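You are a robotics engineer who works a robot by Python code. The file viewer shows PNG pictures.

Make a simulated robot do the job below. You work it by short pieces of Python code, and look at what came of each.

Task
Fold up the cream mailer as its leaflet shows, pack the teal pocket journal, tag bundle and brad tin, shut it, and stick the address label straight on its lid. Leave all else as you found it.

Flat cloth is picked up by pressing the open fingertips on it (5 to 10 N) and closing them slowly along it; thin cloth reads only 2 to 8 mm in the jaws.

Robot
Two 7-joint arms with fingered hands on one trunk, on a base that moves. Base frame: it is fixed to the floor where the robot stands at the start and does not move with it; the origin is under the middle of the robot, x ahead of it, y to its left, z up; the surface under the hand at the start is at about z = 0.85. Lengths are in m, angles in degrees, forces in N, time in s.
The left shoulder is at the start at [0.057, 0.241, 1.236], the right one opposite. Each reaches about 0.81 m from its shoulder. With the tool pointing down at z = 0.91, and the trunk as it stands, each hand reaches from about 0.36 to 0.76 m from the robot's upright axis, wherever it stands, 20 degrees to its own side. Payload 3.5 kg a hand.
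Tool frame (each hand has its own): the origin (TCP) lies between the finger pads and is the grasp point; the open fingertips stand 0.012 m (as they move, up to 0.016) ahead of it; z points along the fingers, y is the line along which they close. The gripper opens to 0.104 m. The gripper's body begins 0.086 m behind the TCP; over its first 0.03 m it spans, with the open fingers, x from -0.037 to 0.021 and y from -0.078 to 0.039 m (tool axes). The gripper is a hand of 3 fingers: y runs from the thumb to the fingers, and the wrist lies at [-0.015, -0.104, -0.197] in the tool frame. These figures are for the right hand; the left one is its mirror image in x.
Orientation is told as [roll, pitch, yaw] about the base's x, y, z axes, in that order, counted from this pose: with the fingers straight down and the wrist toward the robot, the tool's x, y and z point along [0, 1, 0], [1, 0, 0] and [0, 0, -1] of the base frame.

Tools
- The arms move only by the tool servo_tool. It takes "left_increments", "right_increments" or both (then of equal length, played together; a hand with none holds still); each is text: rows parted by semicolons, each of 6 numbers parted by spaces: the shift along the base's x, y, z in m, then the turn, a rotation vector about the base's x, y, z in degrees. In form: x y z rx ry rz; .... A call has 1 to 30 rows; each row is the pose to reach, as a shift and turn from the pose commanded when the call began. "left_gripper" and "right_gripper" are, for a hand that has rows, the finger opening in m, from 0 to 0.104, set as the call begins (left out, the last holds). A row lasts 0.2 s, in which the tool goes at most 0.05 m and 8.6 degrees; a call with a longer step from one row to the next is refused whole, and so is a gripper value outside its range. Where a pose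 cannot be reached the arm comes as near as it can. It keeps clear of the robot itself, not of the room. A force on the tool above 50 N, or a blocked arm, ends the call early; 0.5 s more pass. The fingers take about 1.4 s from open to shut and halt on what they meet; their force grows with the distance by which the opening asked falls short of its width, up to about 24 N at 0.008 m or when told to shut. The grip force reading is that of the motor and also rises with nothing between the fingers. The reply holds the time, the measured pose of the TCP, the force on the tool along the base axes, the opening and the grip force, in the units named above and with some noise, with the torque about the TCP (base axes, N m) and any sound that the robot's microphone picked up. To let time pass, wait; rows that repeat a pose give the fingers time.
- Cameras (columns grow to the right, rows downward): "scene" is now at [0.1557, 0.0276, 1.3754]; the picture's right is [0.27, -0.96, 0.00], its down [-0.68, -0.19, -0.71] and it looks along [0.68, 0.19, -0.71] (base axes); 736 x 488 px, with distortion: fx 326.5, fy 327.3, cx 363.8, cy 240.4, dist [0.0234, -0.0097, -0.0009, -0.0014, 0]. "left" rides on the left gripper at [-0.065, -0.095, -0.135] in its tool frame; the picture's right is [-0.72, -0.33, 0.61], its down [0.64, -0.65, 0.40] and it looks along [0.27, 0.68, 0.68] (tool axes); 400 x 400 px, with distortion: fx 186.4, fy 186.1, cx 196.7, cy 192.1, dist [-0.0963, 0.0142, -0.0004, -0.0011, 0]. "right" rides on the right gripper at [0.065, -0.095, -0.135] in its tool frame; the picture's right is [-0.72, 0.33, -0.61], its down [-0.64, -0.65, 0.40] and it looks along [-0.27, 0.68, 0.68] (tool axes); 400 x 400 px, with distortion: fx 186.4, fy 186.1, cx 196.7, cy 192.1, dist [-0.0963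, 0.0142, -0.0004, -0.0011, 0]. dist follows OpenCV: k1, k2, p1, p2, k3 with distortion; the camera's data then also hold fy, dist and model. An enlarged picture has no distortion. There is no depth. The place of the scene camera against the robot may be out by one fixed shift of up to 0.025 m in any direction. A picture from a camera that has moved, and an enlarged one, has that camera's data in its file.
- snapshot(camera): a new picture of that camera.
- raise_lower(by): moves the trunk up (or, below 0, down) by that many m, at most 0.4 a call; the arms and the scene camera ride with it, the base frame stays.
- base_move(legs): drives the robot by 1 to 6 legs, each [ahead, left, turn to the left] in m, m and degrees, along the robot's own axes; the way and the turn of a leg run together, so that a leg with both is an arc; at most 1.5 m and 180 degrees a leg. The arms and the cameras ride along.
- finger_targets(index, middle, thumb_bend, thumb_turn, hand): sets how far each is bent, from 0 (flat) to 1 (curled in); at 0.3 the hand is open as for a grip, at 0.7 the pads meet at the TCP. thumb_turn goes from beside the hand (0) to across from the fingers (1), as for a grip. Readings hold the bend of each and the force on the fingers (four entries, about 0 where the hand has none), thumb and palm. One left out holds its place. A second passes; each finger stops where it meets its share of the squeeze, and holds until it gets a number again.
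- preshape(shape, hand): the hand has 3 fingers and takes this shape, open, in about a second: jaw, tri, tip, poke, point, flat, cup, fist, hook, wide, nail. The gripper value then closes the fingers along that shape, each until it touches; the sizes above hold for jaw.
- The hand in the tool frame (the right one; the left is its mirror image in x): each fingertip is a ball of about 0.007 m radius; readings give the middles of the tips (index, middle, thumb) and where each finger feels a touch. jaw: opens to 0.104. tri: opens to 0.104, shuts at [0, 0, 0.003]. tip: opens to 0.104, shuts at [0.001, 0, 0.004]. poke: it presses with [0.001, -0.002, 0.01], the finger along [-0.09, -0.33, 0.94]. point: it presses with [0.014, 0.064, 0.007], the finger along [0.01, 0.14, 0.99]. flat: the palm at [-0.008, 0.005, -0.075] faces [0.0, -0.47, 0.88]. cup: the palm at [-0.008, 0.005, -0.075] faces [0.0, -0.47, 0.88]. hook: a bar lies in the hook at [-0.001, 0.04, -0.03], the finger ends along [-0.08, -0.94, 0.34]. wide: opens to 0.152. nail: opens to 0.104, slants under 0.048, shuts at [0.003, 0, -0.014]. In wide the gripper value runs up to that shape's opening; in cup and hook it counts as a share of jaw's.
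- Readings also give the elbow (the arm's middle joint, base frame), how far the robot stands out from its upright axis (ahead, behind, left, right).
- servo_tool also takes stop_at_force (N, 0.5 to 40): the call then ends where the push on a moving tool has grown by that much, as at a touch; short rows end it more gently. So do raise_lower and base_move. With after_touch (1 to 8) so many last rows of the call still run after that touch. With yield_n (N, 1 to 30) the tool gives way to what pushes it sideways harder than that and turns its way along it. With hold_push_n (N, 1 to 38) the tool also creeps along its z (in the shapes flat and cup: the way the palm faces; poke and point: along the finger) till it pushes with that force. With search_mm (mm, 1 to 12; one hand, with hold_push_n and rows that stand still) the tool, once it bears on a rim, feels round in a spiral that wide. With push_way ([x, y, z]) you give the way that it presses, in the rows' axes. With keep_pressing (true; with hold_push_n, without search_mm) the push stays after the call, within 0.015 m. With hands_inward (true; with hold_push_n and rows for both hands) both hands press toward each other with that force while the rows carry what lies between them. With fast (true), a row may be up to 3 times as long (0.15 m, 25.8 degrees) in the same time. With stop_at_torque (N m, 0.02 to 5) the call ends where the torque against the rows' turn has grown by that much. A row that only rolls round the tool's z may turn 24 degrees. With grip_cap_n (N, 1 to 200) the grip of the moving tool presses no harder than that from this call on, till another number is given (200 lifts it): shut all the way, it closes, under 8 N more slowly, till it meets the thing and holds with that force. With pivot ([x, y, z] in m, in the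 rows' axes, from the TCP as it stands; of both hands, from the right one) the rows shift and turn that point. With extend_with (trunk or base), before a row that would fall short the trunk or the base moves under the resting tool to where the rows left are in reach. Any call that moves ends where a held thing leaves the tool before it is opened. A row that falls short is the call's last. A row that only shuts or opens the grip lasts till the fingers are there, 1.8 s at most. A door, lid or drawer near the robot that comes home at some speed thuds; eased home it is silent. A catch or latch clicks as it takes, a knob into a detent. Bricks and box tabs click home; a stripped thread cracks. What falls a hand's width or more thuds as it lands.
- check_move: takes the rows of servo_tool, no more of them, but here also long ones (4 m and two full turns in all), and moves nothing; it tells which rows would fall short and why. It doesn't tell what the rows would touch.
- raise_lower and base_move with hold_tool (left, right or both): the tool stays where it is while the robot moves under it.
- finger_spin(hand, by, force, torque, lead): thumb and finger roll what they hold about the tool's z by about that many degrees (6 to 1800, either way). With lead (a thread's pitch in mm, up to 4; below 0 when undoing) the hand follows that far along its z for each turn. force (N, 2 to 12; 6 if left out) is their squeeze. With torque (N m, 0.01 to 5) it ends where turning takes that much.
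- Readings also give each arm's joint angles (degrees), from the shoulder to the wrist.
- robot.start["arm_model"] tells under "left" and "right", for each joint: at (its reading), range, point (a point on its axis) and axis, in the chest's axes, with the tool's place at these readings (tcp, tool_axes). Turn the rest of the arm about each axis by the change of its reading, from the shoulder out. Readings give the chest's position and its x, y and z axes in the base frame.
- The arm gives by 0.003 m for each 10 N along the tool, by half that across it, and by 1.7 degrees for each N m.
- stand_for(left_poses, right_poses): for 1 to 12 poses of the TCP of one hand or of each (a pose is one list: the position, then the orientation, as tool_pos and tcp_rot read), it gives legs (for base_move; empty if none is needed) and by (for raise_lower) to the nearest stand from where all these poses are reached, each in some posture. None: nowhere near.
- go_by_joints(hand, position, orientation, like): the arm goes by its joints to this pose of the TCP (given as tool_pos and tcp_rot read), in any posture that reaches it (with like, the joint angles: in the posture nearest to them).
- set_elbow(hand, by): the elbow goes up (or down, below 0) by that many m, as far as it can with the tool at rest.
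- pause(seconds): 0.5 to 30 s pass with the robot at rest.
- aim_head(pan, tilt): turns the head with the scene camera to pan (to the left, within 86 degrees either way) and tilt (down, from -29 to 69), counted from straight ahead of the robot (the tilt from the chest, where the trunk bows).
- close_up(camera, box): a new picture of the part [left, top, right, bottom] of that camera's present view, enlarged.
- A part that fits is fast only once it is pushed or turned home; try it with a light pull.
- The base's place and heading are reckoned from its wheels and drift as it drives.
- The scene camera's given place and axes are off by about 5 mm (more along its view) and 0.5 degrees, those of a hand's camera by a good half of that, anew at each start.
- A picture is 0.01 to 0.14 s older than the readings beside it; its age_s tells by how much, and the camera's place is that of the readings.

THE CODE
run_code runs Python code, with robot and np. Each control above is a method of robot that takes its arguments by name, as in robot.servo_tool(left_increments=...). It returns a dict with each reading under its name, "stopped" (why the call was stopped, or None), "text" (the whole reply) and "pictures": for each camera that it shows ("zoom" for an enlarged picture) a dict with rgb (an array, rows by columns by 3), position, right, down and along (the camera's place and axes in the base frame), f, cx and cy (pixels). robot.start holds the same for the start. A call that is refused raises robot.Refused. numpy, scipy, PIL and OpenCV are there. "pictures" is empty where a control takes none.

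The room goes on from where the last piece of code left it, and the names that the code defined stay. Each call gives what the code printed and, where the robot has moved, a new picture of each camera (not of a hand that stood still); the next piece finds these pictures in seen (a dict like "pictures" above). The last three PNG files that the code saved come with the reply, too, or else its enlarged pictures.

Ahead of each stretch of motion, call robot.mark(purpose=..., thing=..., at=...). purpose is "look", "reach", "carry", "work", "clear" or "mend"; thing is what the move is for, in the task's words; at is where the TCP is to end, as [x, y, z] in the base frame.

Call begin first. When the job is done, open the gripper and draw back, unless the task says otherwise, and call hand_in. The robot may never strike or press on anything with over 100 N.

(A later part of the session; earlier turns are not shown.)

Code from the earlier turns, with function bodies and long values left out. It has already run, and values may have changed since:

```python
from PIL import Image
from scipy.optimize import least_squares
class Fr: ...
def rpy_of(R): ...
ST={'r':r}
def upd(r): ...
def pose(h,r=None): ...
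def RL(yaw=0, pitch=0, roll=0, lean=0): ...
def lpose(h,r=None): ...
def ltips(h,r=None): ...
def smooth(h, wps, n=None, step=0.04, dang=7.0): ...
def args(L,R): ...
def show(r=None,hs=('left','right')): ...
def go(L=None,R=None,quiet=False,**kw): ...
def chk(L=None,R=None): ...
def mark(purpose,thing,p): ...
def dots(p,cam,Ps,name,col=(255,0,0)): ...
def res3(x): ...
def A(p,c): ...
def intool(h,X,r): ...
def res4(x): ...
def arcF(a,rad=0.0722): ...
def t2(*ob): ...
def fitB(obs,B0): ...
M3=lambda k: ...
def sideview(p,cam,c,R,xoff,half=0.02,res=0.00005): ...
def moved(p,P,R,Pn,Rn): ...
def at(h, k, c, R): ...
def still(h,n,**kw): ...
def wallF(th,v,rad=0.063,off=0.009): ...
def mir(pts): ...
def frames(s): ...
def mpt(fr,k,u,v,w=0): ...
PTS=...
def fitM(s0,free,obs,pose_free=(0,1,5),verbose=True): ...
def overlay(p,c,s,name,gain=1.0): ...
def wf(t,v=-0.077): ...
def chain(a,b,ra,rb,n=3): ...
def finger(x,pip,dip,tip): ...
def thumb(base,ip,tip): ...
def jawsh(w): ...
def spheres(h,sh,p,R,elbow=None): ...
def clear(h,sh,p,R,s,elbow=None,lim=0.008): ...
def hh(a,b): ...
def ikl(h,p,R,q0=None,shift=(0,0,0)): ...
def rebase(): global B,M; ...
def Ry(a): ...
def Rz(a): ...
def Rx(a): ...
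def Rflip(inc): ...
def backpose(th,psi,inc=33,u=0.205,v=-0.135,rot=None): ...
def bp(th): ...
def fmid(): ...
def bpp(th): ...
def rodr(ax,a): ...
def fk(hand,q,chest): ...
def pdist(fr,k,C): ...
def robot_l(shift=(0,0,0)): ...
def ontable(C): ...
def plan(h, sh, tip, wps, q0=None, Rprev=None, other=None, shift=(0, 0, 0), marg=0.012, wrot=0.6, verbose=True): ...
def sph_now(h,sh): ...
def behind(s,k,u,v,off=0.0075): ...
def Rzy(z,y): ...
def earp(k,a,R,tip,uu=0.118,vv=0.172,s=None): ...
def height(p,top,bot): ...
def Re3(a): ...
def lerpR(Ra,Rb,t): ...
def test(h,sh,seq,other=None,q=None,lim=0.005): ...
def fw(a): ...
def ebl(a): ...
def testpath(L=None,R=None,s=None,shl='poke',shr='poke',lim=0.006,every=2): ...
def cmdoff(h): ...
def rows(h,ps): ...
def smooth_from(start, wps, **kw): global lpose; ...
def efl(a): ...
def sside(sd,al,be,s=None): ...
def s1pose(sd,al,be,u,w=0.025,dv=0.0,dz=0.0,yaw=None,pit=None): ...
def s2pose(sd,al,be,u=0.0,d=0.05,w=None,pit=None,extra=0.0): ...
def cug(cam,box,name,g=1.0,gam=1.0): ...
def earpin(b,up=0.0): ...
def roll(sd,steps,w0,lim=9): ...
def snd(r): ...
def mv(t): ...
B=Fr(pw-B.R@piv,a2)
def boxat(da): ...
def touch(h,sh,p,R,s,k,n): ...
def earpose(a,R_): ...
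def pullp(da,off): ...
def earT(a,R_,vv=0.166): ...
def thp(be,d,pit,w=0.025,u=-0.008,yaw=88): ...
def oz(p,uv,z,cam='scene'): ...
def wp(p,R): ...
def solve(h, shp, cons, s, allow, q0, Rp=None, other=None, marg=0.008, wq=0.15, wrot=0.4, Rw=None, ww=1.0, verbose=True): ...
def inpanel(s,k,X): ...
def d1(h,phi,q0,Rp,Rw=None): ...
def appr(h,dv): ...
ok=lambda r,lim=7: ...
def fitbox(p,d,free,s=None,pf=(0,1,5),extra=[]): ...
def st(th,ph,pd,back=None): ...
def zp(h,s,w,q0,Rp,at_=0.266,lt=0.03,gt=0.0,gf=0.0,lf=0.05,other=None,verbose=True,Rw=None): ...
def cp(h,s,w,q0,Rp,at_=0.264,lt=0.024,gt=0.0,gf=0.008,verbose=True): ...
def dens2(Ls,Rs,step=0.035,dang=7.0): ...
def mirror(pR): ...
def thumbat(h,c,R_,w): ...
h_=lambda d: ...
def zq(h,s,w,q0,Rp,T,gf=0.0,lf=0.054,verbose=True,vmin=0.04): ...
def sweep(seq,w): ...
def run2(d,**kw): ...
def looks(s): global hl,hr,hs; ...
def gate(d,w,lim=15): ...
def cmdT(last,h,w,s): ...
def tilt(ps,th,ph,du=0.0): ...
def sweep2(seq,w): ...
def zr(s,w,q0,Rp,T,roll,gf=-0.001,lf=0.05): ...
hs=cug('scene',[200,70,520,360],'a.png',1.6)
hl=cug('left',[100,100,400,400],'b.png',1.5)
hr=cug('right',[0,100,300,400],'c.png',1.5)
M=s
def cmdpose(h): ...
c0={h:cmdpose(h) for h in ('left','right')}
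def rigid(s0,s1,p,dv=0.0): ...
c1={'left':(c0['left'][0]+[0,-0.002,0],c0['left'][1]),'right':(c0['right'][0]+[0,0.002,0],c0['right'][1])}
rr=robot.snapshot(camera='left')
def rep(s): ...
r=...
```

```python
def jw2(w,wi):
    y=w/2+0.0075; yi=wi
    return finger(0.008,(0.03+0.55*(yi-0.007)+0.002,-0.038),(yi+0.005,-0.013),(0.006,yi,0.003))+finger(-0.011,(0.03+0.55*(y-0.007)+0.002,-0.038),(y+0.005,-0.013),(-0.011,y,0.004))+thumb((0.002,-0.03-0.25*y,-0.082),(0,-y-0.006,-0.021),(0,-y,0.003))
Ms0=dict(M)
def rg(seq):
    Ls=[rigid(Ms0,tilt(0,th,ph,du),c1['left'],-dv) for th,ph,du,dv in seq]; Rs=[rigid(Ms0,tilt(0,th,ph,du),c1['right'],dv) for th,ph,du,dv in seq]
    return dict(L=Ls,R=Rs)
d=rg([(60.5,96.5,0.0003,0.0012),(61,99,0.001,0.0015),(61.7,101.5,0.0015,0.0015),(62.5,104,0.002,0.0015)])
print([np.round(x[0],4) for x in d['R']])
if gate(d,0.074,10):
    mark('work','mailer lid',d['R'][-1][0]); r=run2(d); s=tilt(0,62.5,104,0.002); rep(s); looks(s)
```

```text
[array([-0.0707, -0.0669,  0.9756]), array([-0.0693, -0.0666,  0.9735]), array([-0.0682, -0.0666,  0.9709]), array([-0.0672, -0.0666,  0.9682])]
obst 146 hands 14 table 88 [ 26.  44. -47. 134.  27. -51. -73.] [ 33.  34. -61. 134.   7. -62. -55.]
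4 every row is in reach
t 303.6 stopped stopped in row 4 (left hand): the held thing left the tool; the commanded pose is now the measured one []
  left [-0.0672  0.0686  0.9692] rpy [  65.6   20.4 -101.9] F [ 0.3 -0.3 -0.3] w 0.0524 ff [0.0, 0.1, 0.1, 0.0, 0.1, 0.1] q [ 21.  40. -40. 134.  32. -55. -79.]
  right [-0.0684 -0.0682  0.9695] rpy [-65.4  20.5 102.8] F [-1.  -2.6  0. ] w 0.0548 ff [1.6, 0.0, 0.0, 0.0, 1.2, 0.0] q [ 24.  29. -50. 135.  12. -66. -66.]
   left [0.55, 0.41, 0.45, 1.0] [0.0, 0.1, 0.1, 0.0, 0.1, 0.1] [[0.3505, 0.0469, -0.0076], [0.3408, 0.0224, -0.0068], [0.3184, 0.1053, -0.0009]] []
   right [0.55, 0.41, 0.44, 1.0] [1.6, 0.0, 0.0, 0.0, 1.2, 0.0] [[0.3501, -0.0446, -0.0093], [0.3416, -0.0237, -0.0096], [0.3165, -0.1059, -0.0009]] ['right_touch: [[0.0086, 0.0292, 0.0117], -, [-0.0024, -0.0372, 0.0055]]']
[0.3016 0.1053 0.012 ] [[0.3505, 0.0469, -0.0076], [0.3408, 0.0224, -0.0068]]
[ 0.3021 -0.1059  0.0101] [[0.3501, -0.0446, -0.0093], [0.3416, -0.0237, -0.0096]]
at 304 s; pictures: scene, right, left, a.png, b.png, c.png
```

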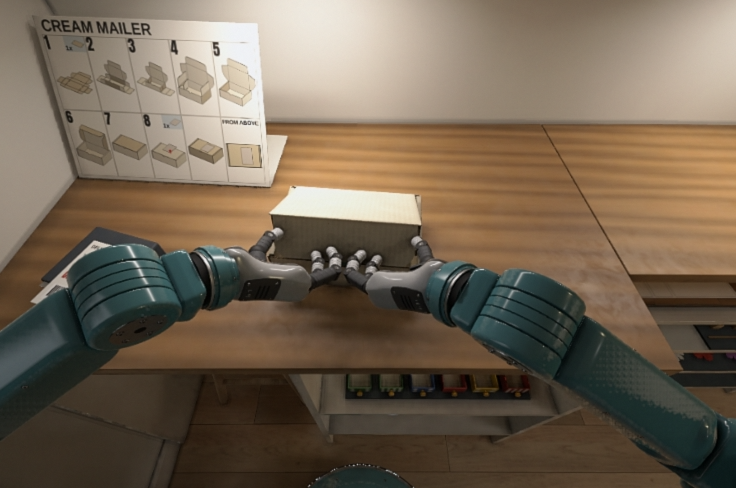

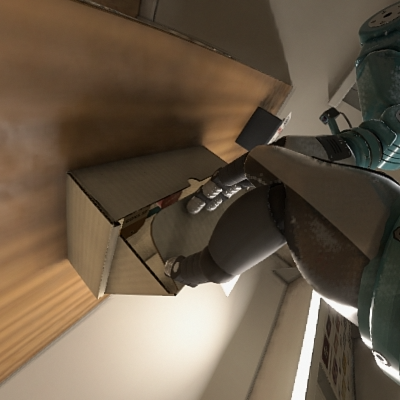

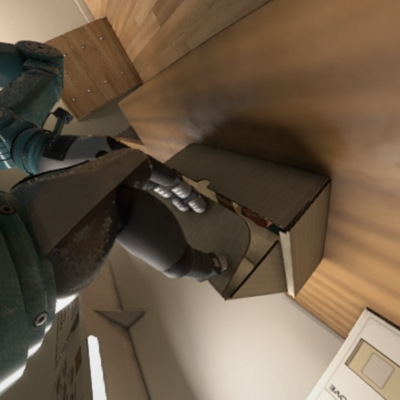

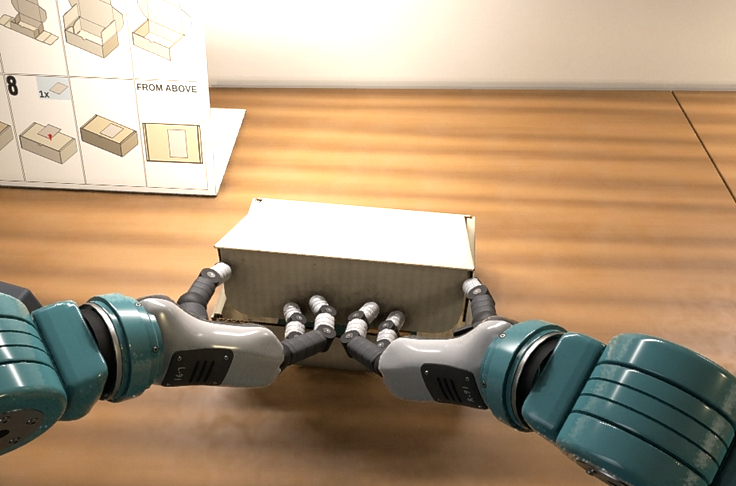

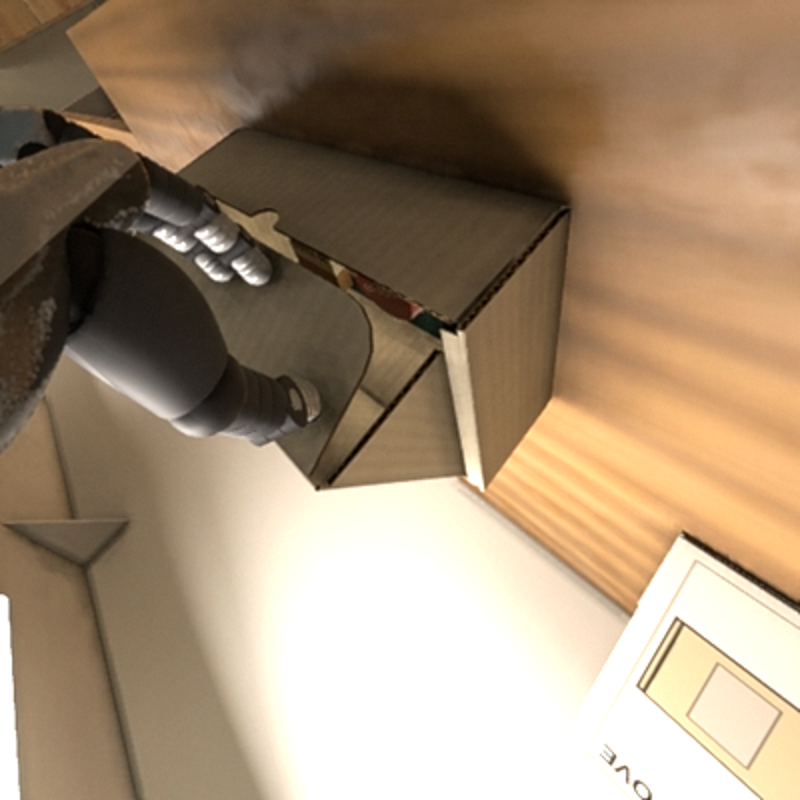

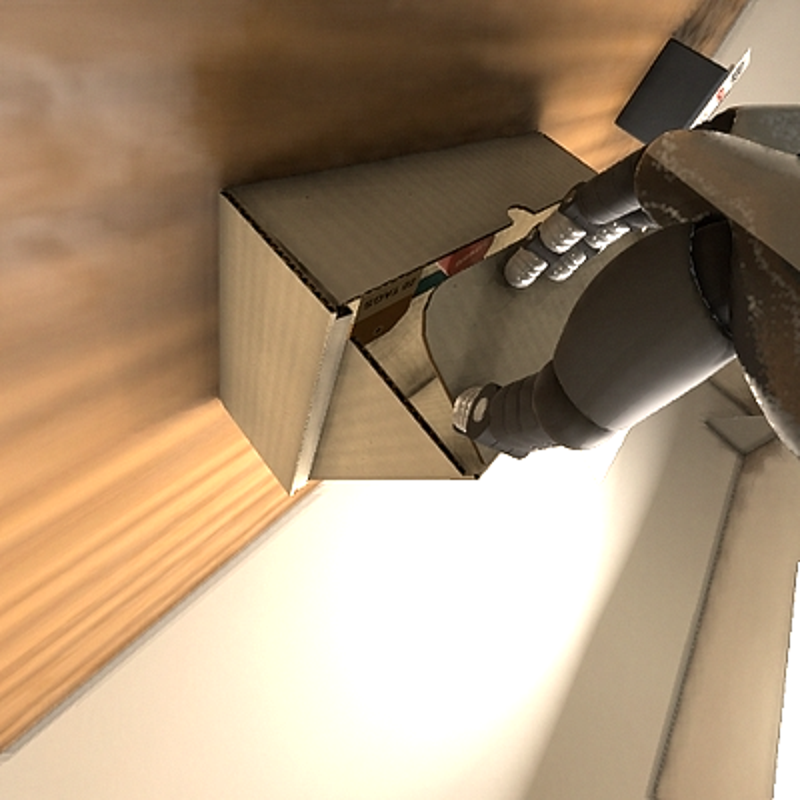

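```python
obs=[(hs,'scene',dict(wBR=(476,216),lTL=(215,246),lTR=(474,268))),
(hl,'left',h_(dict(wFL=(464,331),wBL=(484,491),gFL=(571,208),gBL=(554,395),Ld1=(437,351),lTL=(317,489),gFR=(238,128)))),
(hr,'right',h_(dict(wFR=(335,315),wBR=(292,495),gFR=(220,192),gBR=(219,397),Rd1=(353,340),lTR=(478,478),gFL=(540,131))))]
obs=[(p,c,{k:np.array(v,float) for k,v in d.items()}) for p,c,d in obs]
obs[1][2][('tuck',0.353,0.1045,-0.001)]=np.array([371,345])/2; obs[2][2][('tuck',0.353,-0.1045,-0.001)]=np.array([423,333])/2
obs[1][2][('tuck',0.371,0.087,-0.001)]=np.array([348,295])/2; obs[2][2][('tuck',0.371,-0.087,-0.001)]=np.array([436,288])/2
s=fitM(dict(M,lid=60,tuck=85),['back','lid','tuck','dustL','dustR'],obs,pose_free=(0,1,2,4,5))
fr=frames(s)
for k in ['tL','tR','nL','fL','fR','lTL','lTR']: print(k,mpt(fr,*PTS[k]).round(4))
overlay(hs,'scene',s,'a.png',1.4); overlay(hl,'left',s,'b.png',1.5); overlay(hr,'right',s,'c.png',1.5)
for n in 'bc': Image.open(n+'.png').resize((900,900),Image.BICUBIC).save(n+'.png')
rep(s)
```

```text
pose [ 0.0179  0.0031  0.8545  0.      0.4965 -1.0571] {'back': 92.0, 'lid': 60.5, 'tuck': 89.8, 'dustL': 87.4, 'dustR': 87.7} res [-7. -7. -2. -0. -3. -4. -2.  2.  0.  1. -1. -1. -1.  2.  0. -1. -1. -0. -1.  0. -2.  9.  3.  1. -1. -0. -1. -1. -1. -1. -1.  0. -1. -3. -1. -5. -1.
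 -2.  1.  5. -0. -4.]
tL [-0.0689  0.0917  0.9388]
tR [-0.0722 -0.0823  0.9388]
nL [-0.0612  0.0156  0.9259]
fL [-0.0592  0.122   0.9259]
fR [-0.0635 -0.1129  0.9259]
lTL [-0.0387  0.1142  0.9965]
lTR [-0.0428 -0.1058  0.9965]
   left [0.55, 0.41, 0.45, 1.0] [0.0, 0.1, 0.1, 0.0, 0.1, 0.1] [[0.3583, 0.0422, -0.0072], [0.3485, 0.0177, -0.0085], [0.326, 0.1009, -0.0098]] []
   right [0.55, 0.41, 0.44, 1.0] [1.6, 0.0, 0.0, 0.0, 1.2, 0.0] [[0.3575, -0.0493, -0.0075], [0.3496, -0.0284, -0.0102], [0.3223, -0.1104, -0.0068]] ['right_touch: [[0.0086, 0.0292, 0.0117], -, [-0.0024, -0.0372, 0.0055]]']
at 304 s; pictures: a.png, b.png, c.png
```

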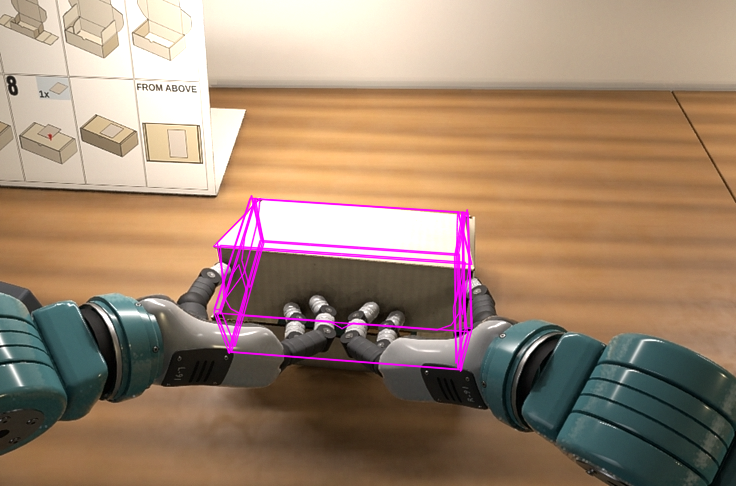

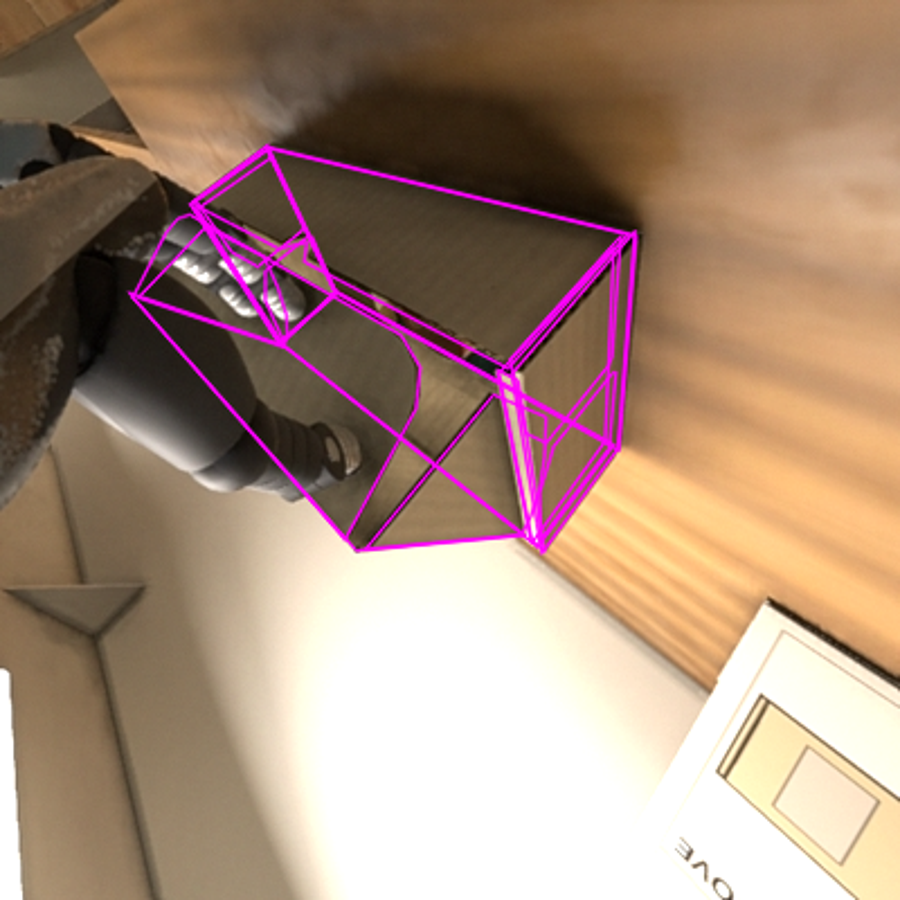

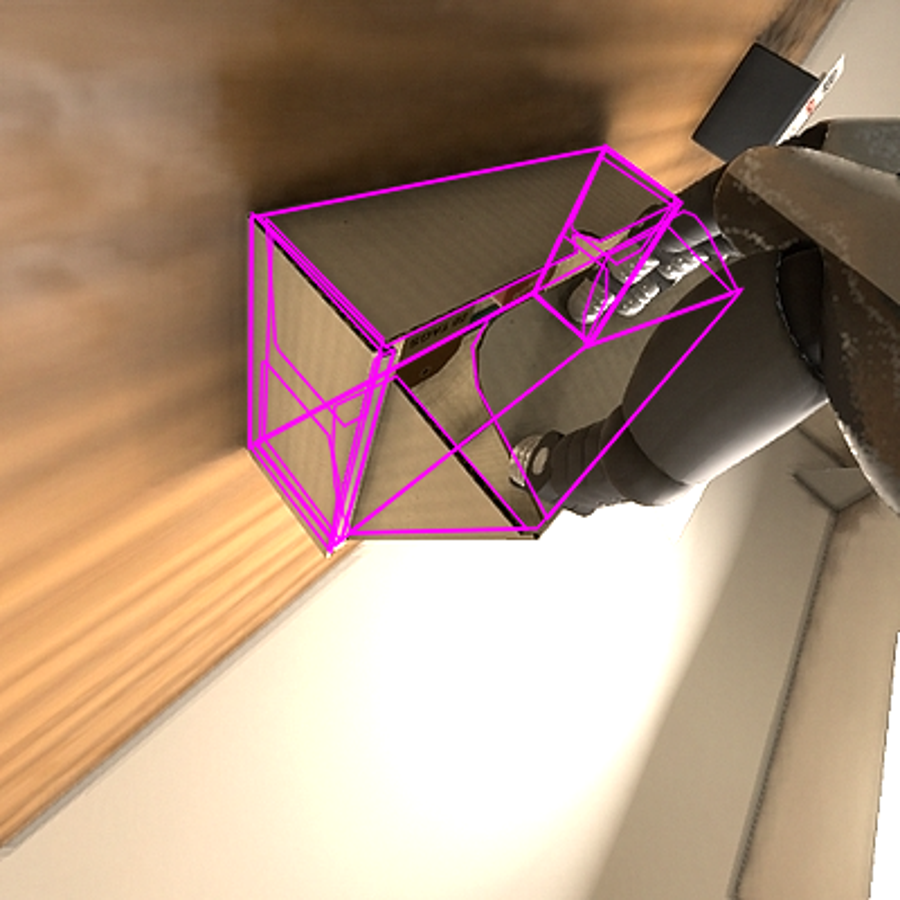

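```python
for c,p in (('scene',hs),('left',hl),('right',hr)): print(c,np.round(p['position'],4),np.round(p['along'],4),p.get('age_s'))
hs=cug('scene',[255,165,445,305],'a.png',1.3); hl=cug('left',[100,100,400,400],'b.png',1.7); hr=cug('right',[0,100,300,400],'c.png',1.7)
for c,p in (('scene',hs),('left',hl),('right',hr)): print(c,np.round(p['position'],4),np.round(p['along'],4))
```

```text
scene [ 0.3173 -0.0581  1.3636] [ 0.5656  0.2458 -0.7872] 0.025
left [0.3899 0.21   0.9992] [ 0.8031 -0.5295 -0.2732] 0.031
right [ 0.5149 -0.1424  1.0007] [ 0.2771  0.9205 -0.2756] 0.046
scene [ 0.3175 -0.0578  1.3636] [ 0.5654  0.2457 -0.7873]
left [0.3899 0.21   0.9992] [ 0.8031 -0.5295 -0.2732]
right [ 0.5149 -0.1424  1.0007] [ 0.2771  0.9205 -0.2756]
at 304 s; pictures: a.png, b.png, c.png
```

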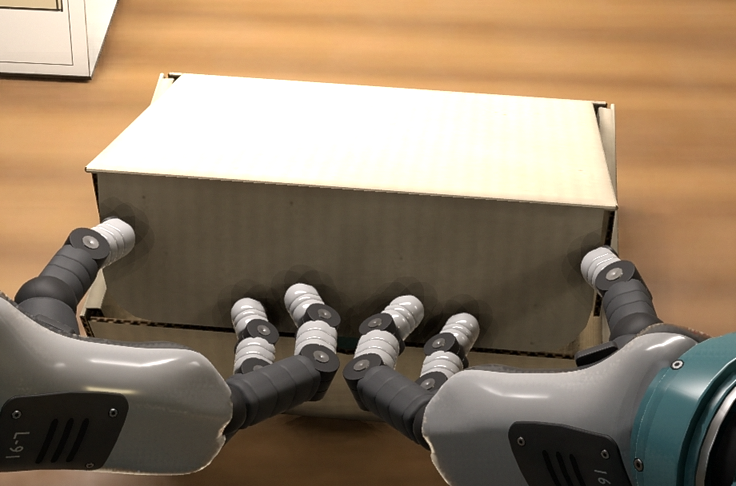

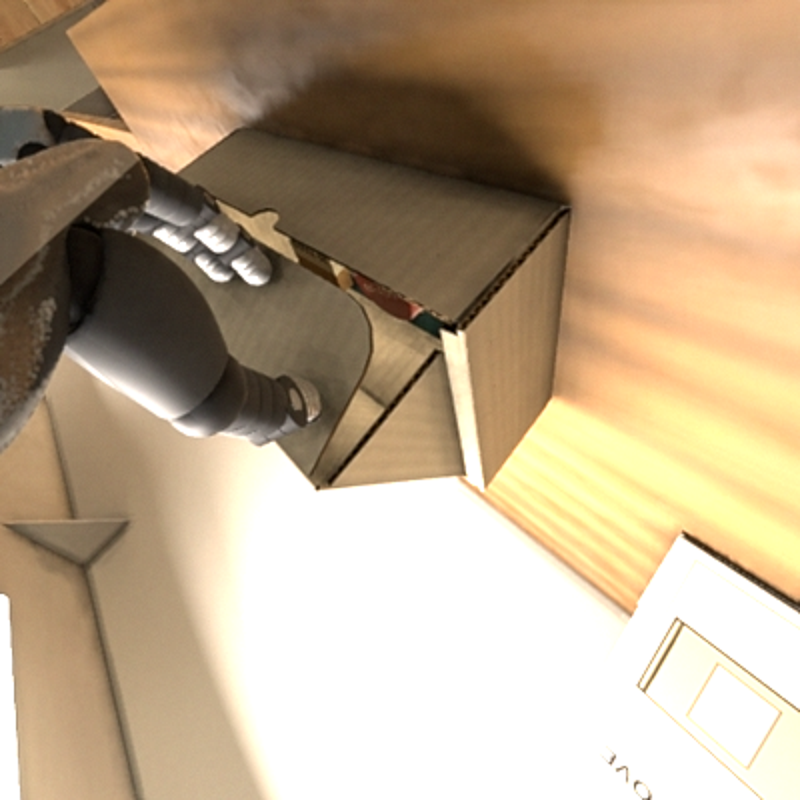

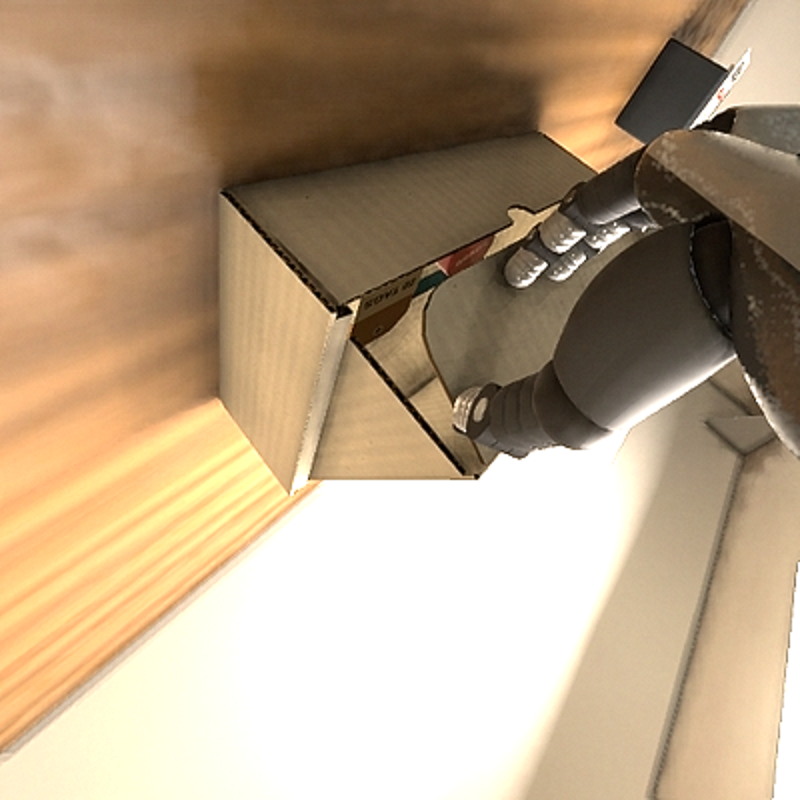

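```python
obs[0]=(hs,'scene',{k:np.array(v,float) for k,v in dict(wBR=(616,104),wBL=(160,72),lTL=(86,169),lTR=(617,208),wFL=(81,316)).items()})
obs[1]=(hl,)+obs[1][1:]; obs[2]=(hr,)+obs[2][1:]
s=fitM(dict(s,back=89),['lid','tuck','dustL','dustR'],obs,pose_free=(0,1,2,5))
s1=fitM(s,['lid'],obs[:1],pose_free=(0,1,5)); s2=fitM(s,['lid','tuck'],obs[1:2],pose_free=(0,1,2,5)); s3=fitM(s,['lid','tuck'],obs[2:],pose_free=(0,1,2,5))
rep(s)
overlay(hs,'scene',s,'a.png',1.2)
```

```text
pose [ 0.0185  0.0031  0.8545  0.      0.4965 -1.0741] {'lid': 63.4, 'tuck': 88.1, 'dustL': 88.5, 'dustR': 88.7} res [-4.  1. -1.  3.  1.  3.  0.  1. -0. -1. -2.  2.  0.  1. -1. -0. -1.  3. -1.  2.  1.  3. -1.  0. -2. 12.  3.  4. -1.  0. -1. -1. -1. -1. -1.  1. -0.
 -0. -2. -1. -1. -1.  1.  9.  0. -1.]
pose [ 0.0187  0.0029  0.8545  0.      0.4965 -1.3439] {'lid': 63.1} res [-3.  1.  0.  2.  1.  0.  0. -0. -0. -2.]
pose [ 0.0181  0.0028  0.8527  0.      0.4965 -1.1013] {'lid': 63.6, 'tuck': 83.4} res [-1.  0.  1. -0. -0. -2. -1.  1.  1. -0.  3. -1. -1. -1. -3.  9.  1.  0.]
pose [ 0.0174  0.003   0.856   0.      0.4965 -1.0999] {'lid': 63.6, 'tuck': 89.9} res [ 0.  1. -1. -0. -0. -1.  0.  1.  1. -0. -1. -1. -0. -1.  1.  9. -0. -0.]
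   left [0.55, 0.41, 0.45, 1.0] [0.0, 0.1, 0.1, 0.0, 0.1, 0.1] [[0.3612, 0.0422, -0.0094], [0.3515, 0.0177, -0.011], [0.3291, 0.1008, -0.013]] []
   right [0.55, 0.41, 0.44, 1.0] [1.6, 0.0, 0.0, 0.0, 1.2, 0.0] [[0.3604, -0.0493, -0.0097], [0.3526, -0.0285, -0.0127], [0.3253, -0.1104, -0.0102]] ['right_touch: [[0.0086, 0.0292, 0.0117], -, [-0.0024, -0.0372, 0.0055]]']
at 304 s; pictures: a.png
```

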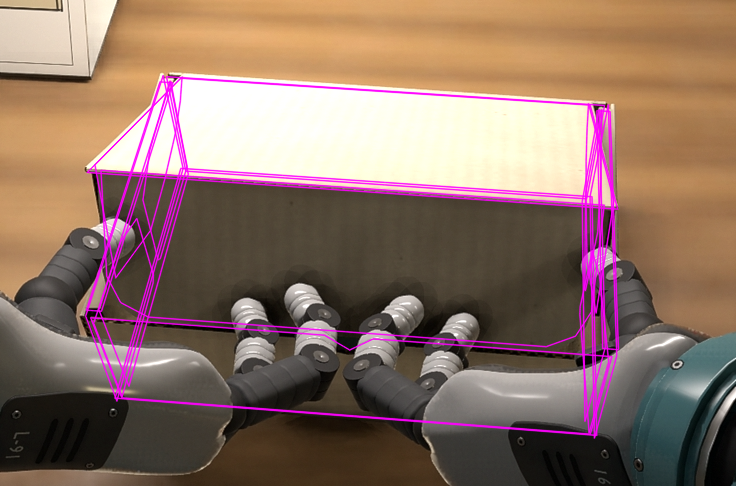

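```python
M=dict(s); M['pose']=np.array([0.0183,0.003,0.8535,0,0,-1.15]); rebase(); Mt=dict(M); e0=mpt(frames(Mt),'base',-0.08,0,-0.002)
def bk(s,w,yaw,roll,zf,vf=-0.035,gf=0.0,gt=0.0):
    fr=frames(s); y=w/2+0.0075
    def mk(x):
        R_=RL(yaw,x[0],roll); p=x[1:]; C,_=spheres('left',jawsh(w),p,R_); return p,R_,C
    def res(x):
        p,R_,C=mk(x); f=inpanel(s,'back',C[[5,11]]); i=np.argmax(f[:,2]); t=inpanel(s,'lid',C[17])
        return np.array([f[i,2]+0.009+gf,f[i,1]-vf,C[[5,11]][i,2]-zf,t[2]+0.009+gt])*1000
    x=least_squares(res,[30,0.05,0,0.94]).x; return mk(x)
Sr=spheres('right',jw2(0.074,0.0285),*lpose('right'),B.l(ST['r']['right_elbow']))
for yaw,roll in [(-25,0),(-40,0),(-55,0),(-40,20),(-40,-20),(-55,20)]:
  for th in (62.4,75,90):
    s_=tilt(0,th,95); p,R_,C=bk(s_,0.104,yaw,roll,0.910); q,e,ea,el=ikl('left',p,R_,np.array([50,50,-40,100,30,-90,-30.]))
    print(yaw,roll,th,p.round(3),np.round(rpy_of(R_)),np.round(q).astype(int),round(e*1e3),'thumb',inpanel(s_,'lid',C[17]).round(3),'f',inpanel(s_,'back',C[[5,11]])[:,2].round(4),clear('left',jawsh(0.104),p,R_,s_,el,0.004),hh(spheres('left',jawsh(0.104),p,R_,el),Sr))
```

```text
-25 0 62.4 [ 0.047 -0.009  0.946] [ -0.  34. -25.] [ 88 -18 -81  12  77 -80  -1] 4 thumb [ 0.246  0.012 -0.009] f [-0.009  -0.0157] {'back': (0, 5), 'lid': (-1, 17)} (83, (17, 11))
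-25 0 75 [ 0.042 -0.007  0.937] [ -0.  24. -25.] [ 80   1 -74  51  63 -79  18] 0 thumb [ 0.246  0.017 -0.009] f [-0.009  -0.0158] {'back': (-1, 5), 'lid': (0, 17)} (76, (17, 11))
-25 0 90 [ 0.038 -0.005  0.925] [  0.  11. -25.] [ 71  11 -69  72  51 -74  26] 0 thumb [ 0.247  0.02  -0.009] f [-0.009 -0.016] {'back': (-1, 5), 'lid': (0, 17)} (70, (15, 11))
-40 0 62.4 [0.054 0.002 0.942] [  0.  30. -40.] [ 87 -16 -74  13  72 -78 -17] 1 thumb [ 0.232  0.036 -0.009] f [-0.009  -0.0196] {'back': (-1, 5), 'lid': (-1, 17)} (105, (17, 11))
-40 0 75 [0.05  0.005 0.934] [  0.  21. -40.] [ 78   2 -70  50  64 -77  -1] 0 thumb [ 0.23   0.041 -0.009] f [-0.009  -0.0197] {'back': (-1, 5), 'lid': (0, 17)} (102, (16, 11))
-40 0 90 [0.048 0.007 0.925] [ -0.  11. -40.] [ 72  11 -67  67  59 -70   4] 0 thumb [ 0.23   0.045 -0.009] f [-0.009  -0.0198] {'back': (-1, 5), 'lid': (0, 17)} (99, (15, 11))
-55 0 62.4 [0.063 0.012 0.938] [  0.  25. -55.] [ 84  -8 -72  27  73 -77 -27] 0 thumb [ 0.212  0.057 -0.009] f [-0.009  -0.0227] {'back': (-1, 5), 'lid': (-1, 17)} (131, (16, 11))
-55 0 75 [0.061 0.014 0.932] [  0.  18. -55.] [ 78   2 -66  45  68 -75 -22] 0 thumb [ 0.208  0.061 -0.009] f [-0.009  -0.0228] {'back': (-1, 5), 'lid': (0, 17)} (128, (24, 11))
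-55 0 90 [0.06  0.016 0.925] [  0.  11. -55.] [ 71   7 -59  56  63 -73 -21] 0 thumb [ 0.206  0.064 -0.009] f [-0.009  -0.0228] {'back': (-1, 5), 'lid': (0, 17)} (117, (24, 10))
-40 20 62.4 [0.053 0.    0.943] [ 20.  29. -40.] [ 84  -6 -82  47  58 -81  -2] 0 thumb [ 0.232  0.035 -0.009] f [-0.009  -0.0212] {'back': (-1, 5), 'lid': (-1, 17)} (88, (24, 15))
-40 20 75 [0.05  0.003 0.935] [ 20.  20. -40.] [ 78   3 -77  64  49 -79   6] 0 thumb [ 0.23   0.041 -0.009] f [-0.009  -0.0207] {'back': (0, 5), 'lid': (0, 17)} (79, (24, 14))
-40 20 90 [0.047 0.006 0.926] [ 20.  10. -40.] [ 68   9 -69  78  36 -77   9] 0 thumb [ 0.23   0.044 -0.009] f [-0.009  -0.0201] {'back': (-1, 5), 'lid': (0, 17)} (54, (24, 7))
-40 -20 62.4 [0.054 0.003 0.941] [-20.  31. -40.] [ 87 -11 -84  11  98 -79 -14] 12 thumb [ 0.232  0.035 -0.009] f [-0.009  -0.0165] {'back': (-1, 5), 'lid': (0, 17)} (104, (17, 11))
-40 -20 75 [0.05  0.005 0.933] [-20.  22. -40.] [ 81  -6 -61  20  78 -78 -15] 0 thumb [ 0.23   0.041 -0.009] f [-0.009  -0.0172] {'back': (-1, 5), 'lid': (-1, 17)} (102, (17, 11))
-40 -20 90 [0.048 0.007 0.923] [-20.  12. -40.] [ 71   7 -56  49  73 -73  -7] 0 thumb [ 0.23   0.044 -0.009] f [-0.009  -0.0181] {'back': (0, 5), 'lid': (0, 17)} (104, (17, 11))
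-55 20 62.4 [0.062 0.011 0.939] [ 20.  24. -55.] [ 79   2 -76  60  54 -77 -14] 0 thumb [ 0.212  0.057 -0.009] f [-0.009  -0.0234] {'back': (-1, 5), 'lid': (-1, 17)} (93, (24, 9))
-55 20 75 [0.06  0.013 0.933] [ 20.  18. -55.] [ 75   8 -73  69  50 -73 -11] 0 thumb [ 0.208  0.061 -0.009] f [-0.009  -0.0231] {'back': (-1, 3), 'lid': (-1, 3)} (80, (24, 9))
-55 20 90 [0.059 0.015 0.926] [ 20.  10. -55.] [ 71  13 -72  76  48 -67  -8] 0 thumb [ 0.207  0.064 -0.009] f [-0.009  -0.0228] {'back': (-2, 3), 'lid': (-2, 3)} (67, (24, 9))
at 304 s; pictures: none, as the robot has not moved
```

```python
pb,Rb,C=bk(M,0.104,-40,22,0.910,gf=0.002,gt=0.003); print(pb.round(4),rpy_of(Rb))
P0,Ra=lpose('left'); print(P0.round(3),rpy_of(Ra))
L=smooth('left',[(P0+[-0.022,0.02,0.018],Ra),([-0.105,0.085,1.045],RL(-85,20,56)),([-0.02,0.05,1.055],RL(-62,25,38)),(pb+[0.018,0,0.055],RL(-44,28,25)),(pb+[0.006,0,0.016],Rb),(pb,Rb)],step=0.04,dang=7.5)
testpath(L=L,shl=jawsh(0.104),shr=jw2(0.074,0.0285),every=1,lim=0.008)
t=robot.check_move(**args(L,None))['text']; print(len(L),t[:700])
```

```text
[ 0.0554 -0.0002  0.9442] [ 22.      30.1632 -40.    ]
[-0.087  0.064  0.969] [  65.6     20.4   -100.789]
2 {'ik': (5, 0)}
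13 {'L': {'back': (6, 5), 'lid': (6, 5)}}
14 {'L': {'back': (1, 5), 'lid': (3, 17)}}
rows 15 flags 3
15 left hand would fall short: row 3 (row 3: joint 4 at its end (1 is at the shoulder); short by 0.019 m and 7.0 degrees; another posture of the arm reaches the last pose; with extend_with the robot looks for a place from which the rows are in reach)
left fingertips at the last pose, as now bent (base frame): [[0.721, 0.114, 0.926], [0.744, 0.123, 0.922], [0.675, 0.14, 0.961]]
at 304 s; pictures: scene
```

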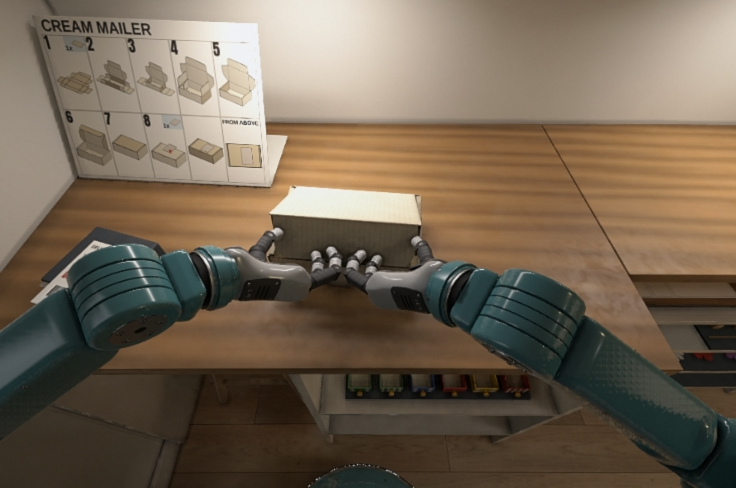

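```python
L=smooth('left',[(P0+[-0.014,0.022,0.022],RL(-103,20,58)),([-0.085,0.09,1.045],RL(-98,20,46)),([-0.01,0.055,1.058],RL(-72,24,34)),(pb+[0.018,0.003,0.06],RL(-48,28,25)),(pb+[0.006,0,0.016],Rb),(pb,Rb)],step=0.04,dang=7.5)
import io,contextlib
def tp(**kw):
    f=io.StringIO()
    with contextlib.redirect_stdout(f): testpath(**kw)
    print(f.getvalue().strip()); return [int(l.split()[0]) for l in f.getvalue().strip().split('\n')[:-1]]
fl=tp(L=L,shl=jawsh(0.104),shr=jw2(0.074,0.0285),every=1,lim=0.007)
if all(i>=len(L)-2 for i in fl):
    mark('mend','mailer (backstop for shutting the lid)',pb); r=run2(dict(L=L,R=None),left_gripper=0.104)
    if r: rep(M); print(inpanel(M,'back',ltips('left')[:2]).round(4),inpanel(M,'lid',ltips('left')[2]).round(4)); hs=cug('scene',[255,165,445,305],'a.png',1.3); hl=cug('left',[50,50,400,400],'b.png',1.2); hr=cug('right',[0,100,300,400],'c.png',1.7)
```

```text
12 {'L': {'back': (6, 5), 'lid': (6, 5)}}
13 {'L': {'back': (2, 5), 'lid': (2, 17)}}
rows 14 flags 2
14 every row is in reach
t 307.4 stopped None []
  left [ 0.0564 -0.002   0.9468] rpy [ 22.3  29.8 -39.8] F [2.9 1.2 5.3] w 0.1057 ff [4.9, 0.1, 0.1, 0.0, 1.3, 0.0] q [ 82.  -9. -77.  44.  51. -83.  -5.]
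   left [0.3, 0.3, 0.34, 0.98] [4.9, 0.1, 0.1, 0.0, 1.3, 0.0] [[0.3035, -0.0357, 0.1672], [0.2959, -0.0259, 0.1756], [0.2863, 0.0339, 0.0708]] ['left_touch: [[-0.0094, 0.0514, -0.0081], -, [-0.0029, -0.061, 0.0066]]']
   right [0.57, 0.41, 0.48, 1.0] [1.2, 0.0, 0.0, 0.0, 0.0, 0.0] [[0.3565, -0.0536, -0.0087], [0.3514, -0.0288, -0.0126], [0.3261, -0.1042, -0.0097]] ['right_touch: [[0.0073, 0.0252, 0.0132], -, -]']
[[ 0.1415 -0.0357 -0.0127]
 [ 0.1442 -0.0259 -0.0237]] [ 0.2326  0.0339 -0.0173]
at 308 s; pictures: scene, right, left, a.png, b.png, c.png
```

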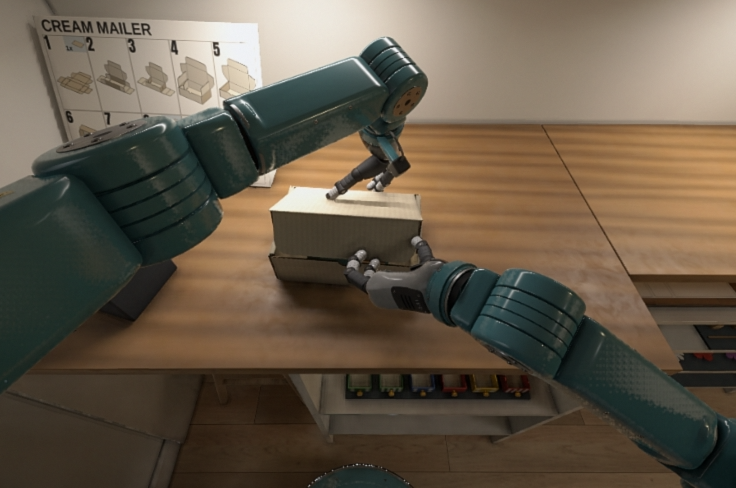

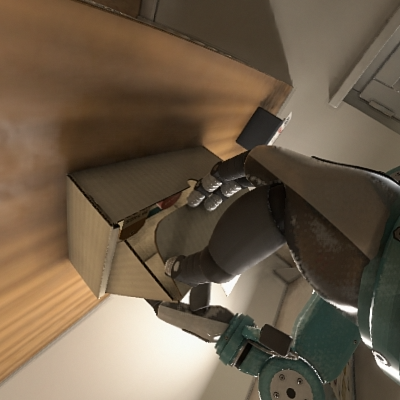

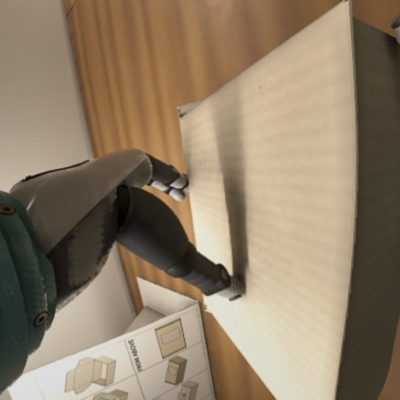

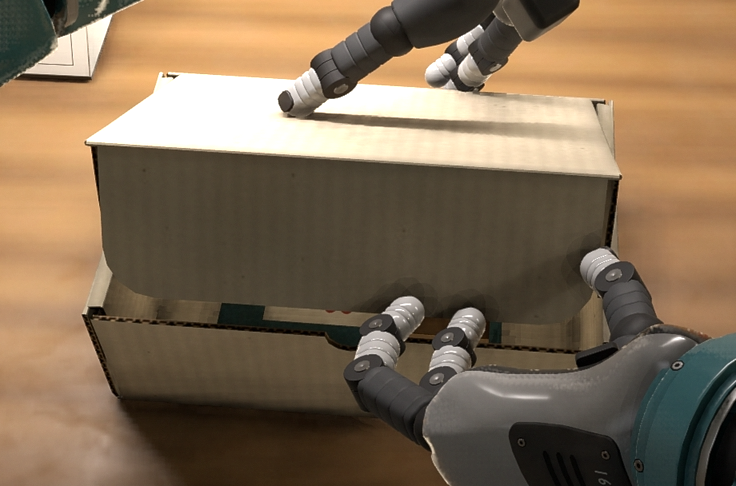

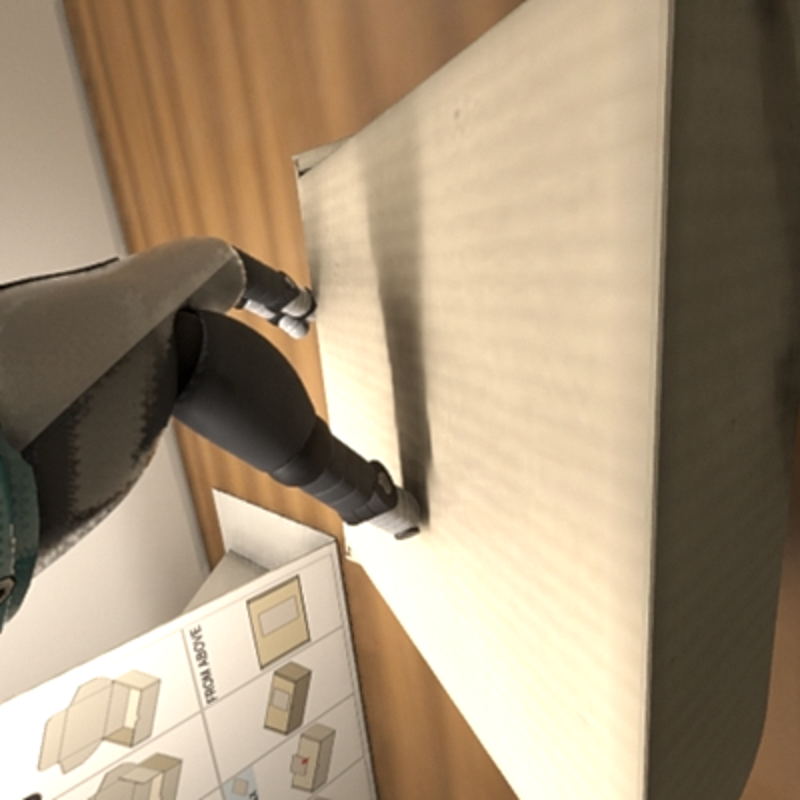

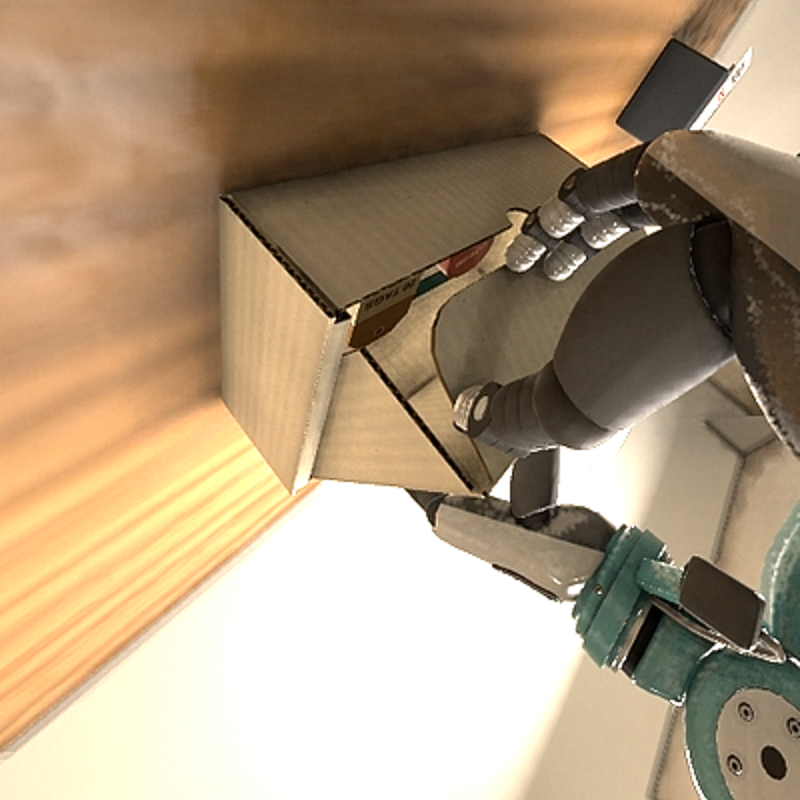

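```python
def mkobs(o): return [(p,c,{k:np.array(v,float)/(1 if c=='scene' else 2) for k,v in d.items()}) for p,c,d in o]
obs=mkobs([(hs,'scene',{'wBR':(614,101),'wBL':(160,71),'lTL':(85,144),'lTR':(621,177),'wFL':(82,315),'gFL':(118,398),('tuck',0.353,0.1045,-0.001):(107,265),('tuck',0.371,0.087,-0.001):(150,297)}),
(hr,'right',{'lTR':(487,496),'Rd1':(363,349),'wFR':(334,319),'gFR':(220,196),'gBR':(221,398),'wBR':(294,494),'gFL':(540,133),('tuck',0.353,-0.1045,-0.001):(434,345),('tuck',0.371,-0.087,-0.001):(450,299)})])
s=fitM(dict(M,lid=59),['lid','tuck','dustR'],obs,pose_free=(0,1,2,5)); rep(s)
print(inpanel(s,'back',ltips('left')[:2]).round(4),inpanel(s,'lid',ltips('left')[2]).round(4),ltips('right').round(4),ltips('left').round(4))
print(ST['r']['right_fingertips'],ST['r']['left_fingertips'])
P,R_=lpose('left'); print('touch',(P+R_@np.array([-0.0094,0.0514,-0.0081])).round(4),'F',B.R.T@np.array(ST['r']['left_wrist_force']),B.R.T@np.array(ST['r']['right_wrist_force']))
overlay(hs,'scene',s,'a.png',1.2); overlay(hr,'right',s,'b.png',1.5); Image.open('b.png').resize((900,900),Image.BICUBIC).save('b.png')
```

```text
pose [ 0.0013 -0.0004  0.8559  0.      0.      0.1009] {'lid': 60.3, 'tuck': 92.0, 'dustR': 88.1} res [-1.  0. -1.  0.  1.  8.  0. 11.  0. -1. -4. -0. -1. -8. -2.  1. -1.  1.  1.  4. -0. -1. -1. -1. -0.  2. -1.  1. -1. -1.  1. 14. -2.  4.]
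   left [0.3, 0.3, 0.34, 0.98] [4.9, 0.1, 0.1, 0.0, 1.3, 0.0] [[0.317, -0.0355, 0.1671], [0.3095, -0.0256, 0.1756], [0.2983, 0.0343, 0.071]] ['left_touch: [[-0.0094, 0.0514, -0.0081], -, [-0.0029, -0.061, 0.0066]]']
   right [0.57, 0.41, 0.48, 1.0] [1.2, 0.0, 0.0, 0.0, 0.0, 0.0] [[0.3674, -0.053, -0.0096], [0.3622, -0.0282, -0.0134], [0.337, -0.1036, -0.0103]] ['right_touch: [[0.0073, 0.0252, 0.0132], -, -]']
[[ 0.1391 -0.0355 -0.0114]
 [ 0.1418 -0.0256 -0.0224]] [ 0.2333  0.0343 -0.0103] [[-0.0874 -0.0536  0.9554]
 [-0.0882 -0.0288  0.9618]
 [-0.0733 -0.1042  0.9824]] [[ 0.0918 -0.0357  0.9148]
 [ 0.1029 -0.0259  0.9173]
 [ 0.0164  0.0339  0.9774]]
[[0.004, 0.0229, 0.0052], [-0.0114, 0.0434, 0.0039], [-0.0028, -0.0357, 0.0037]] [[-0.0044, 0.0582, 0.002], [0.0104, 0.0589, 0.0046], [0.0017, -0.0618, 0.0009]]
touch [ 0.0847 -0.0408  0.9247] F [2.9421 1.2305 5.3   ] [-1.3909  0.5705 -0.1   ]
at 308 s; pictures: a.png, b.png
```

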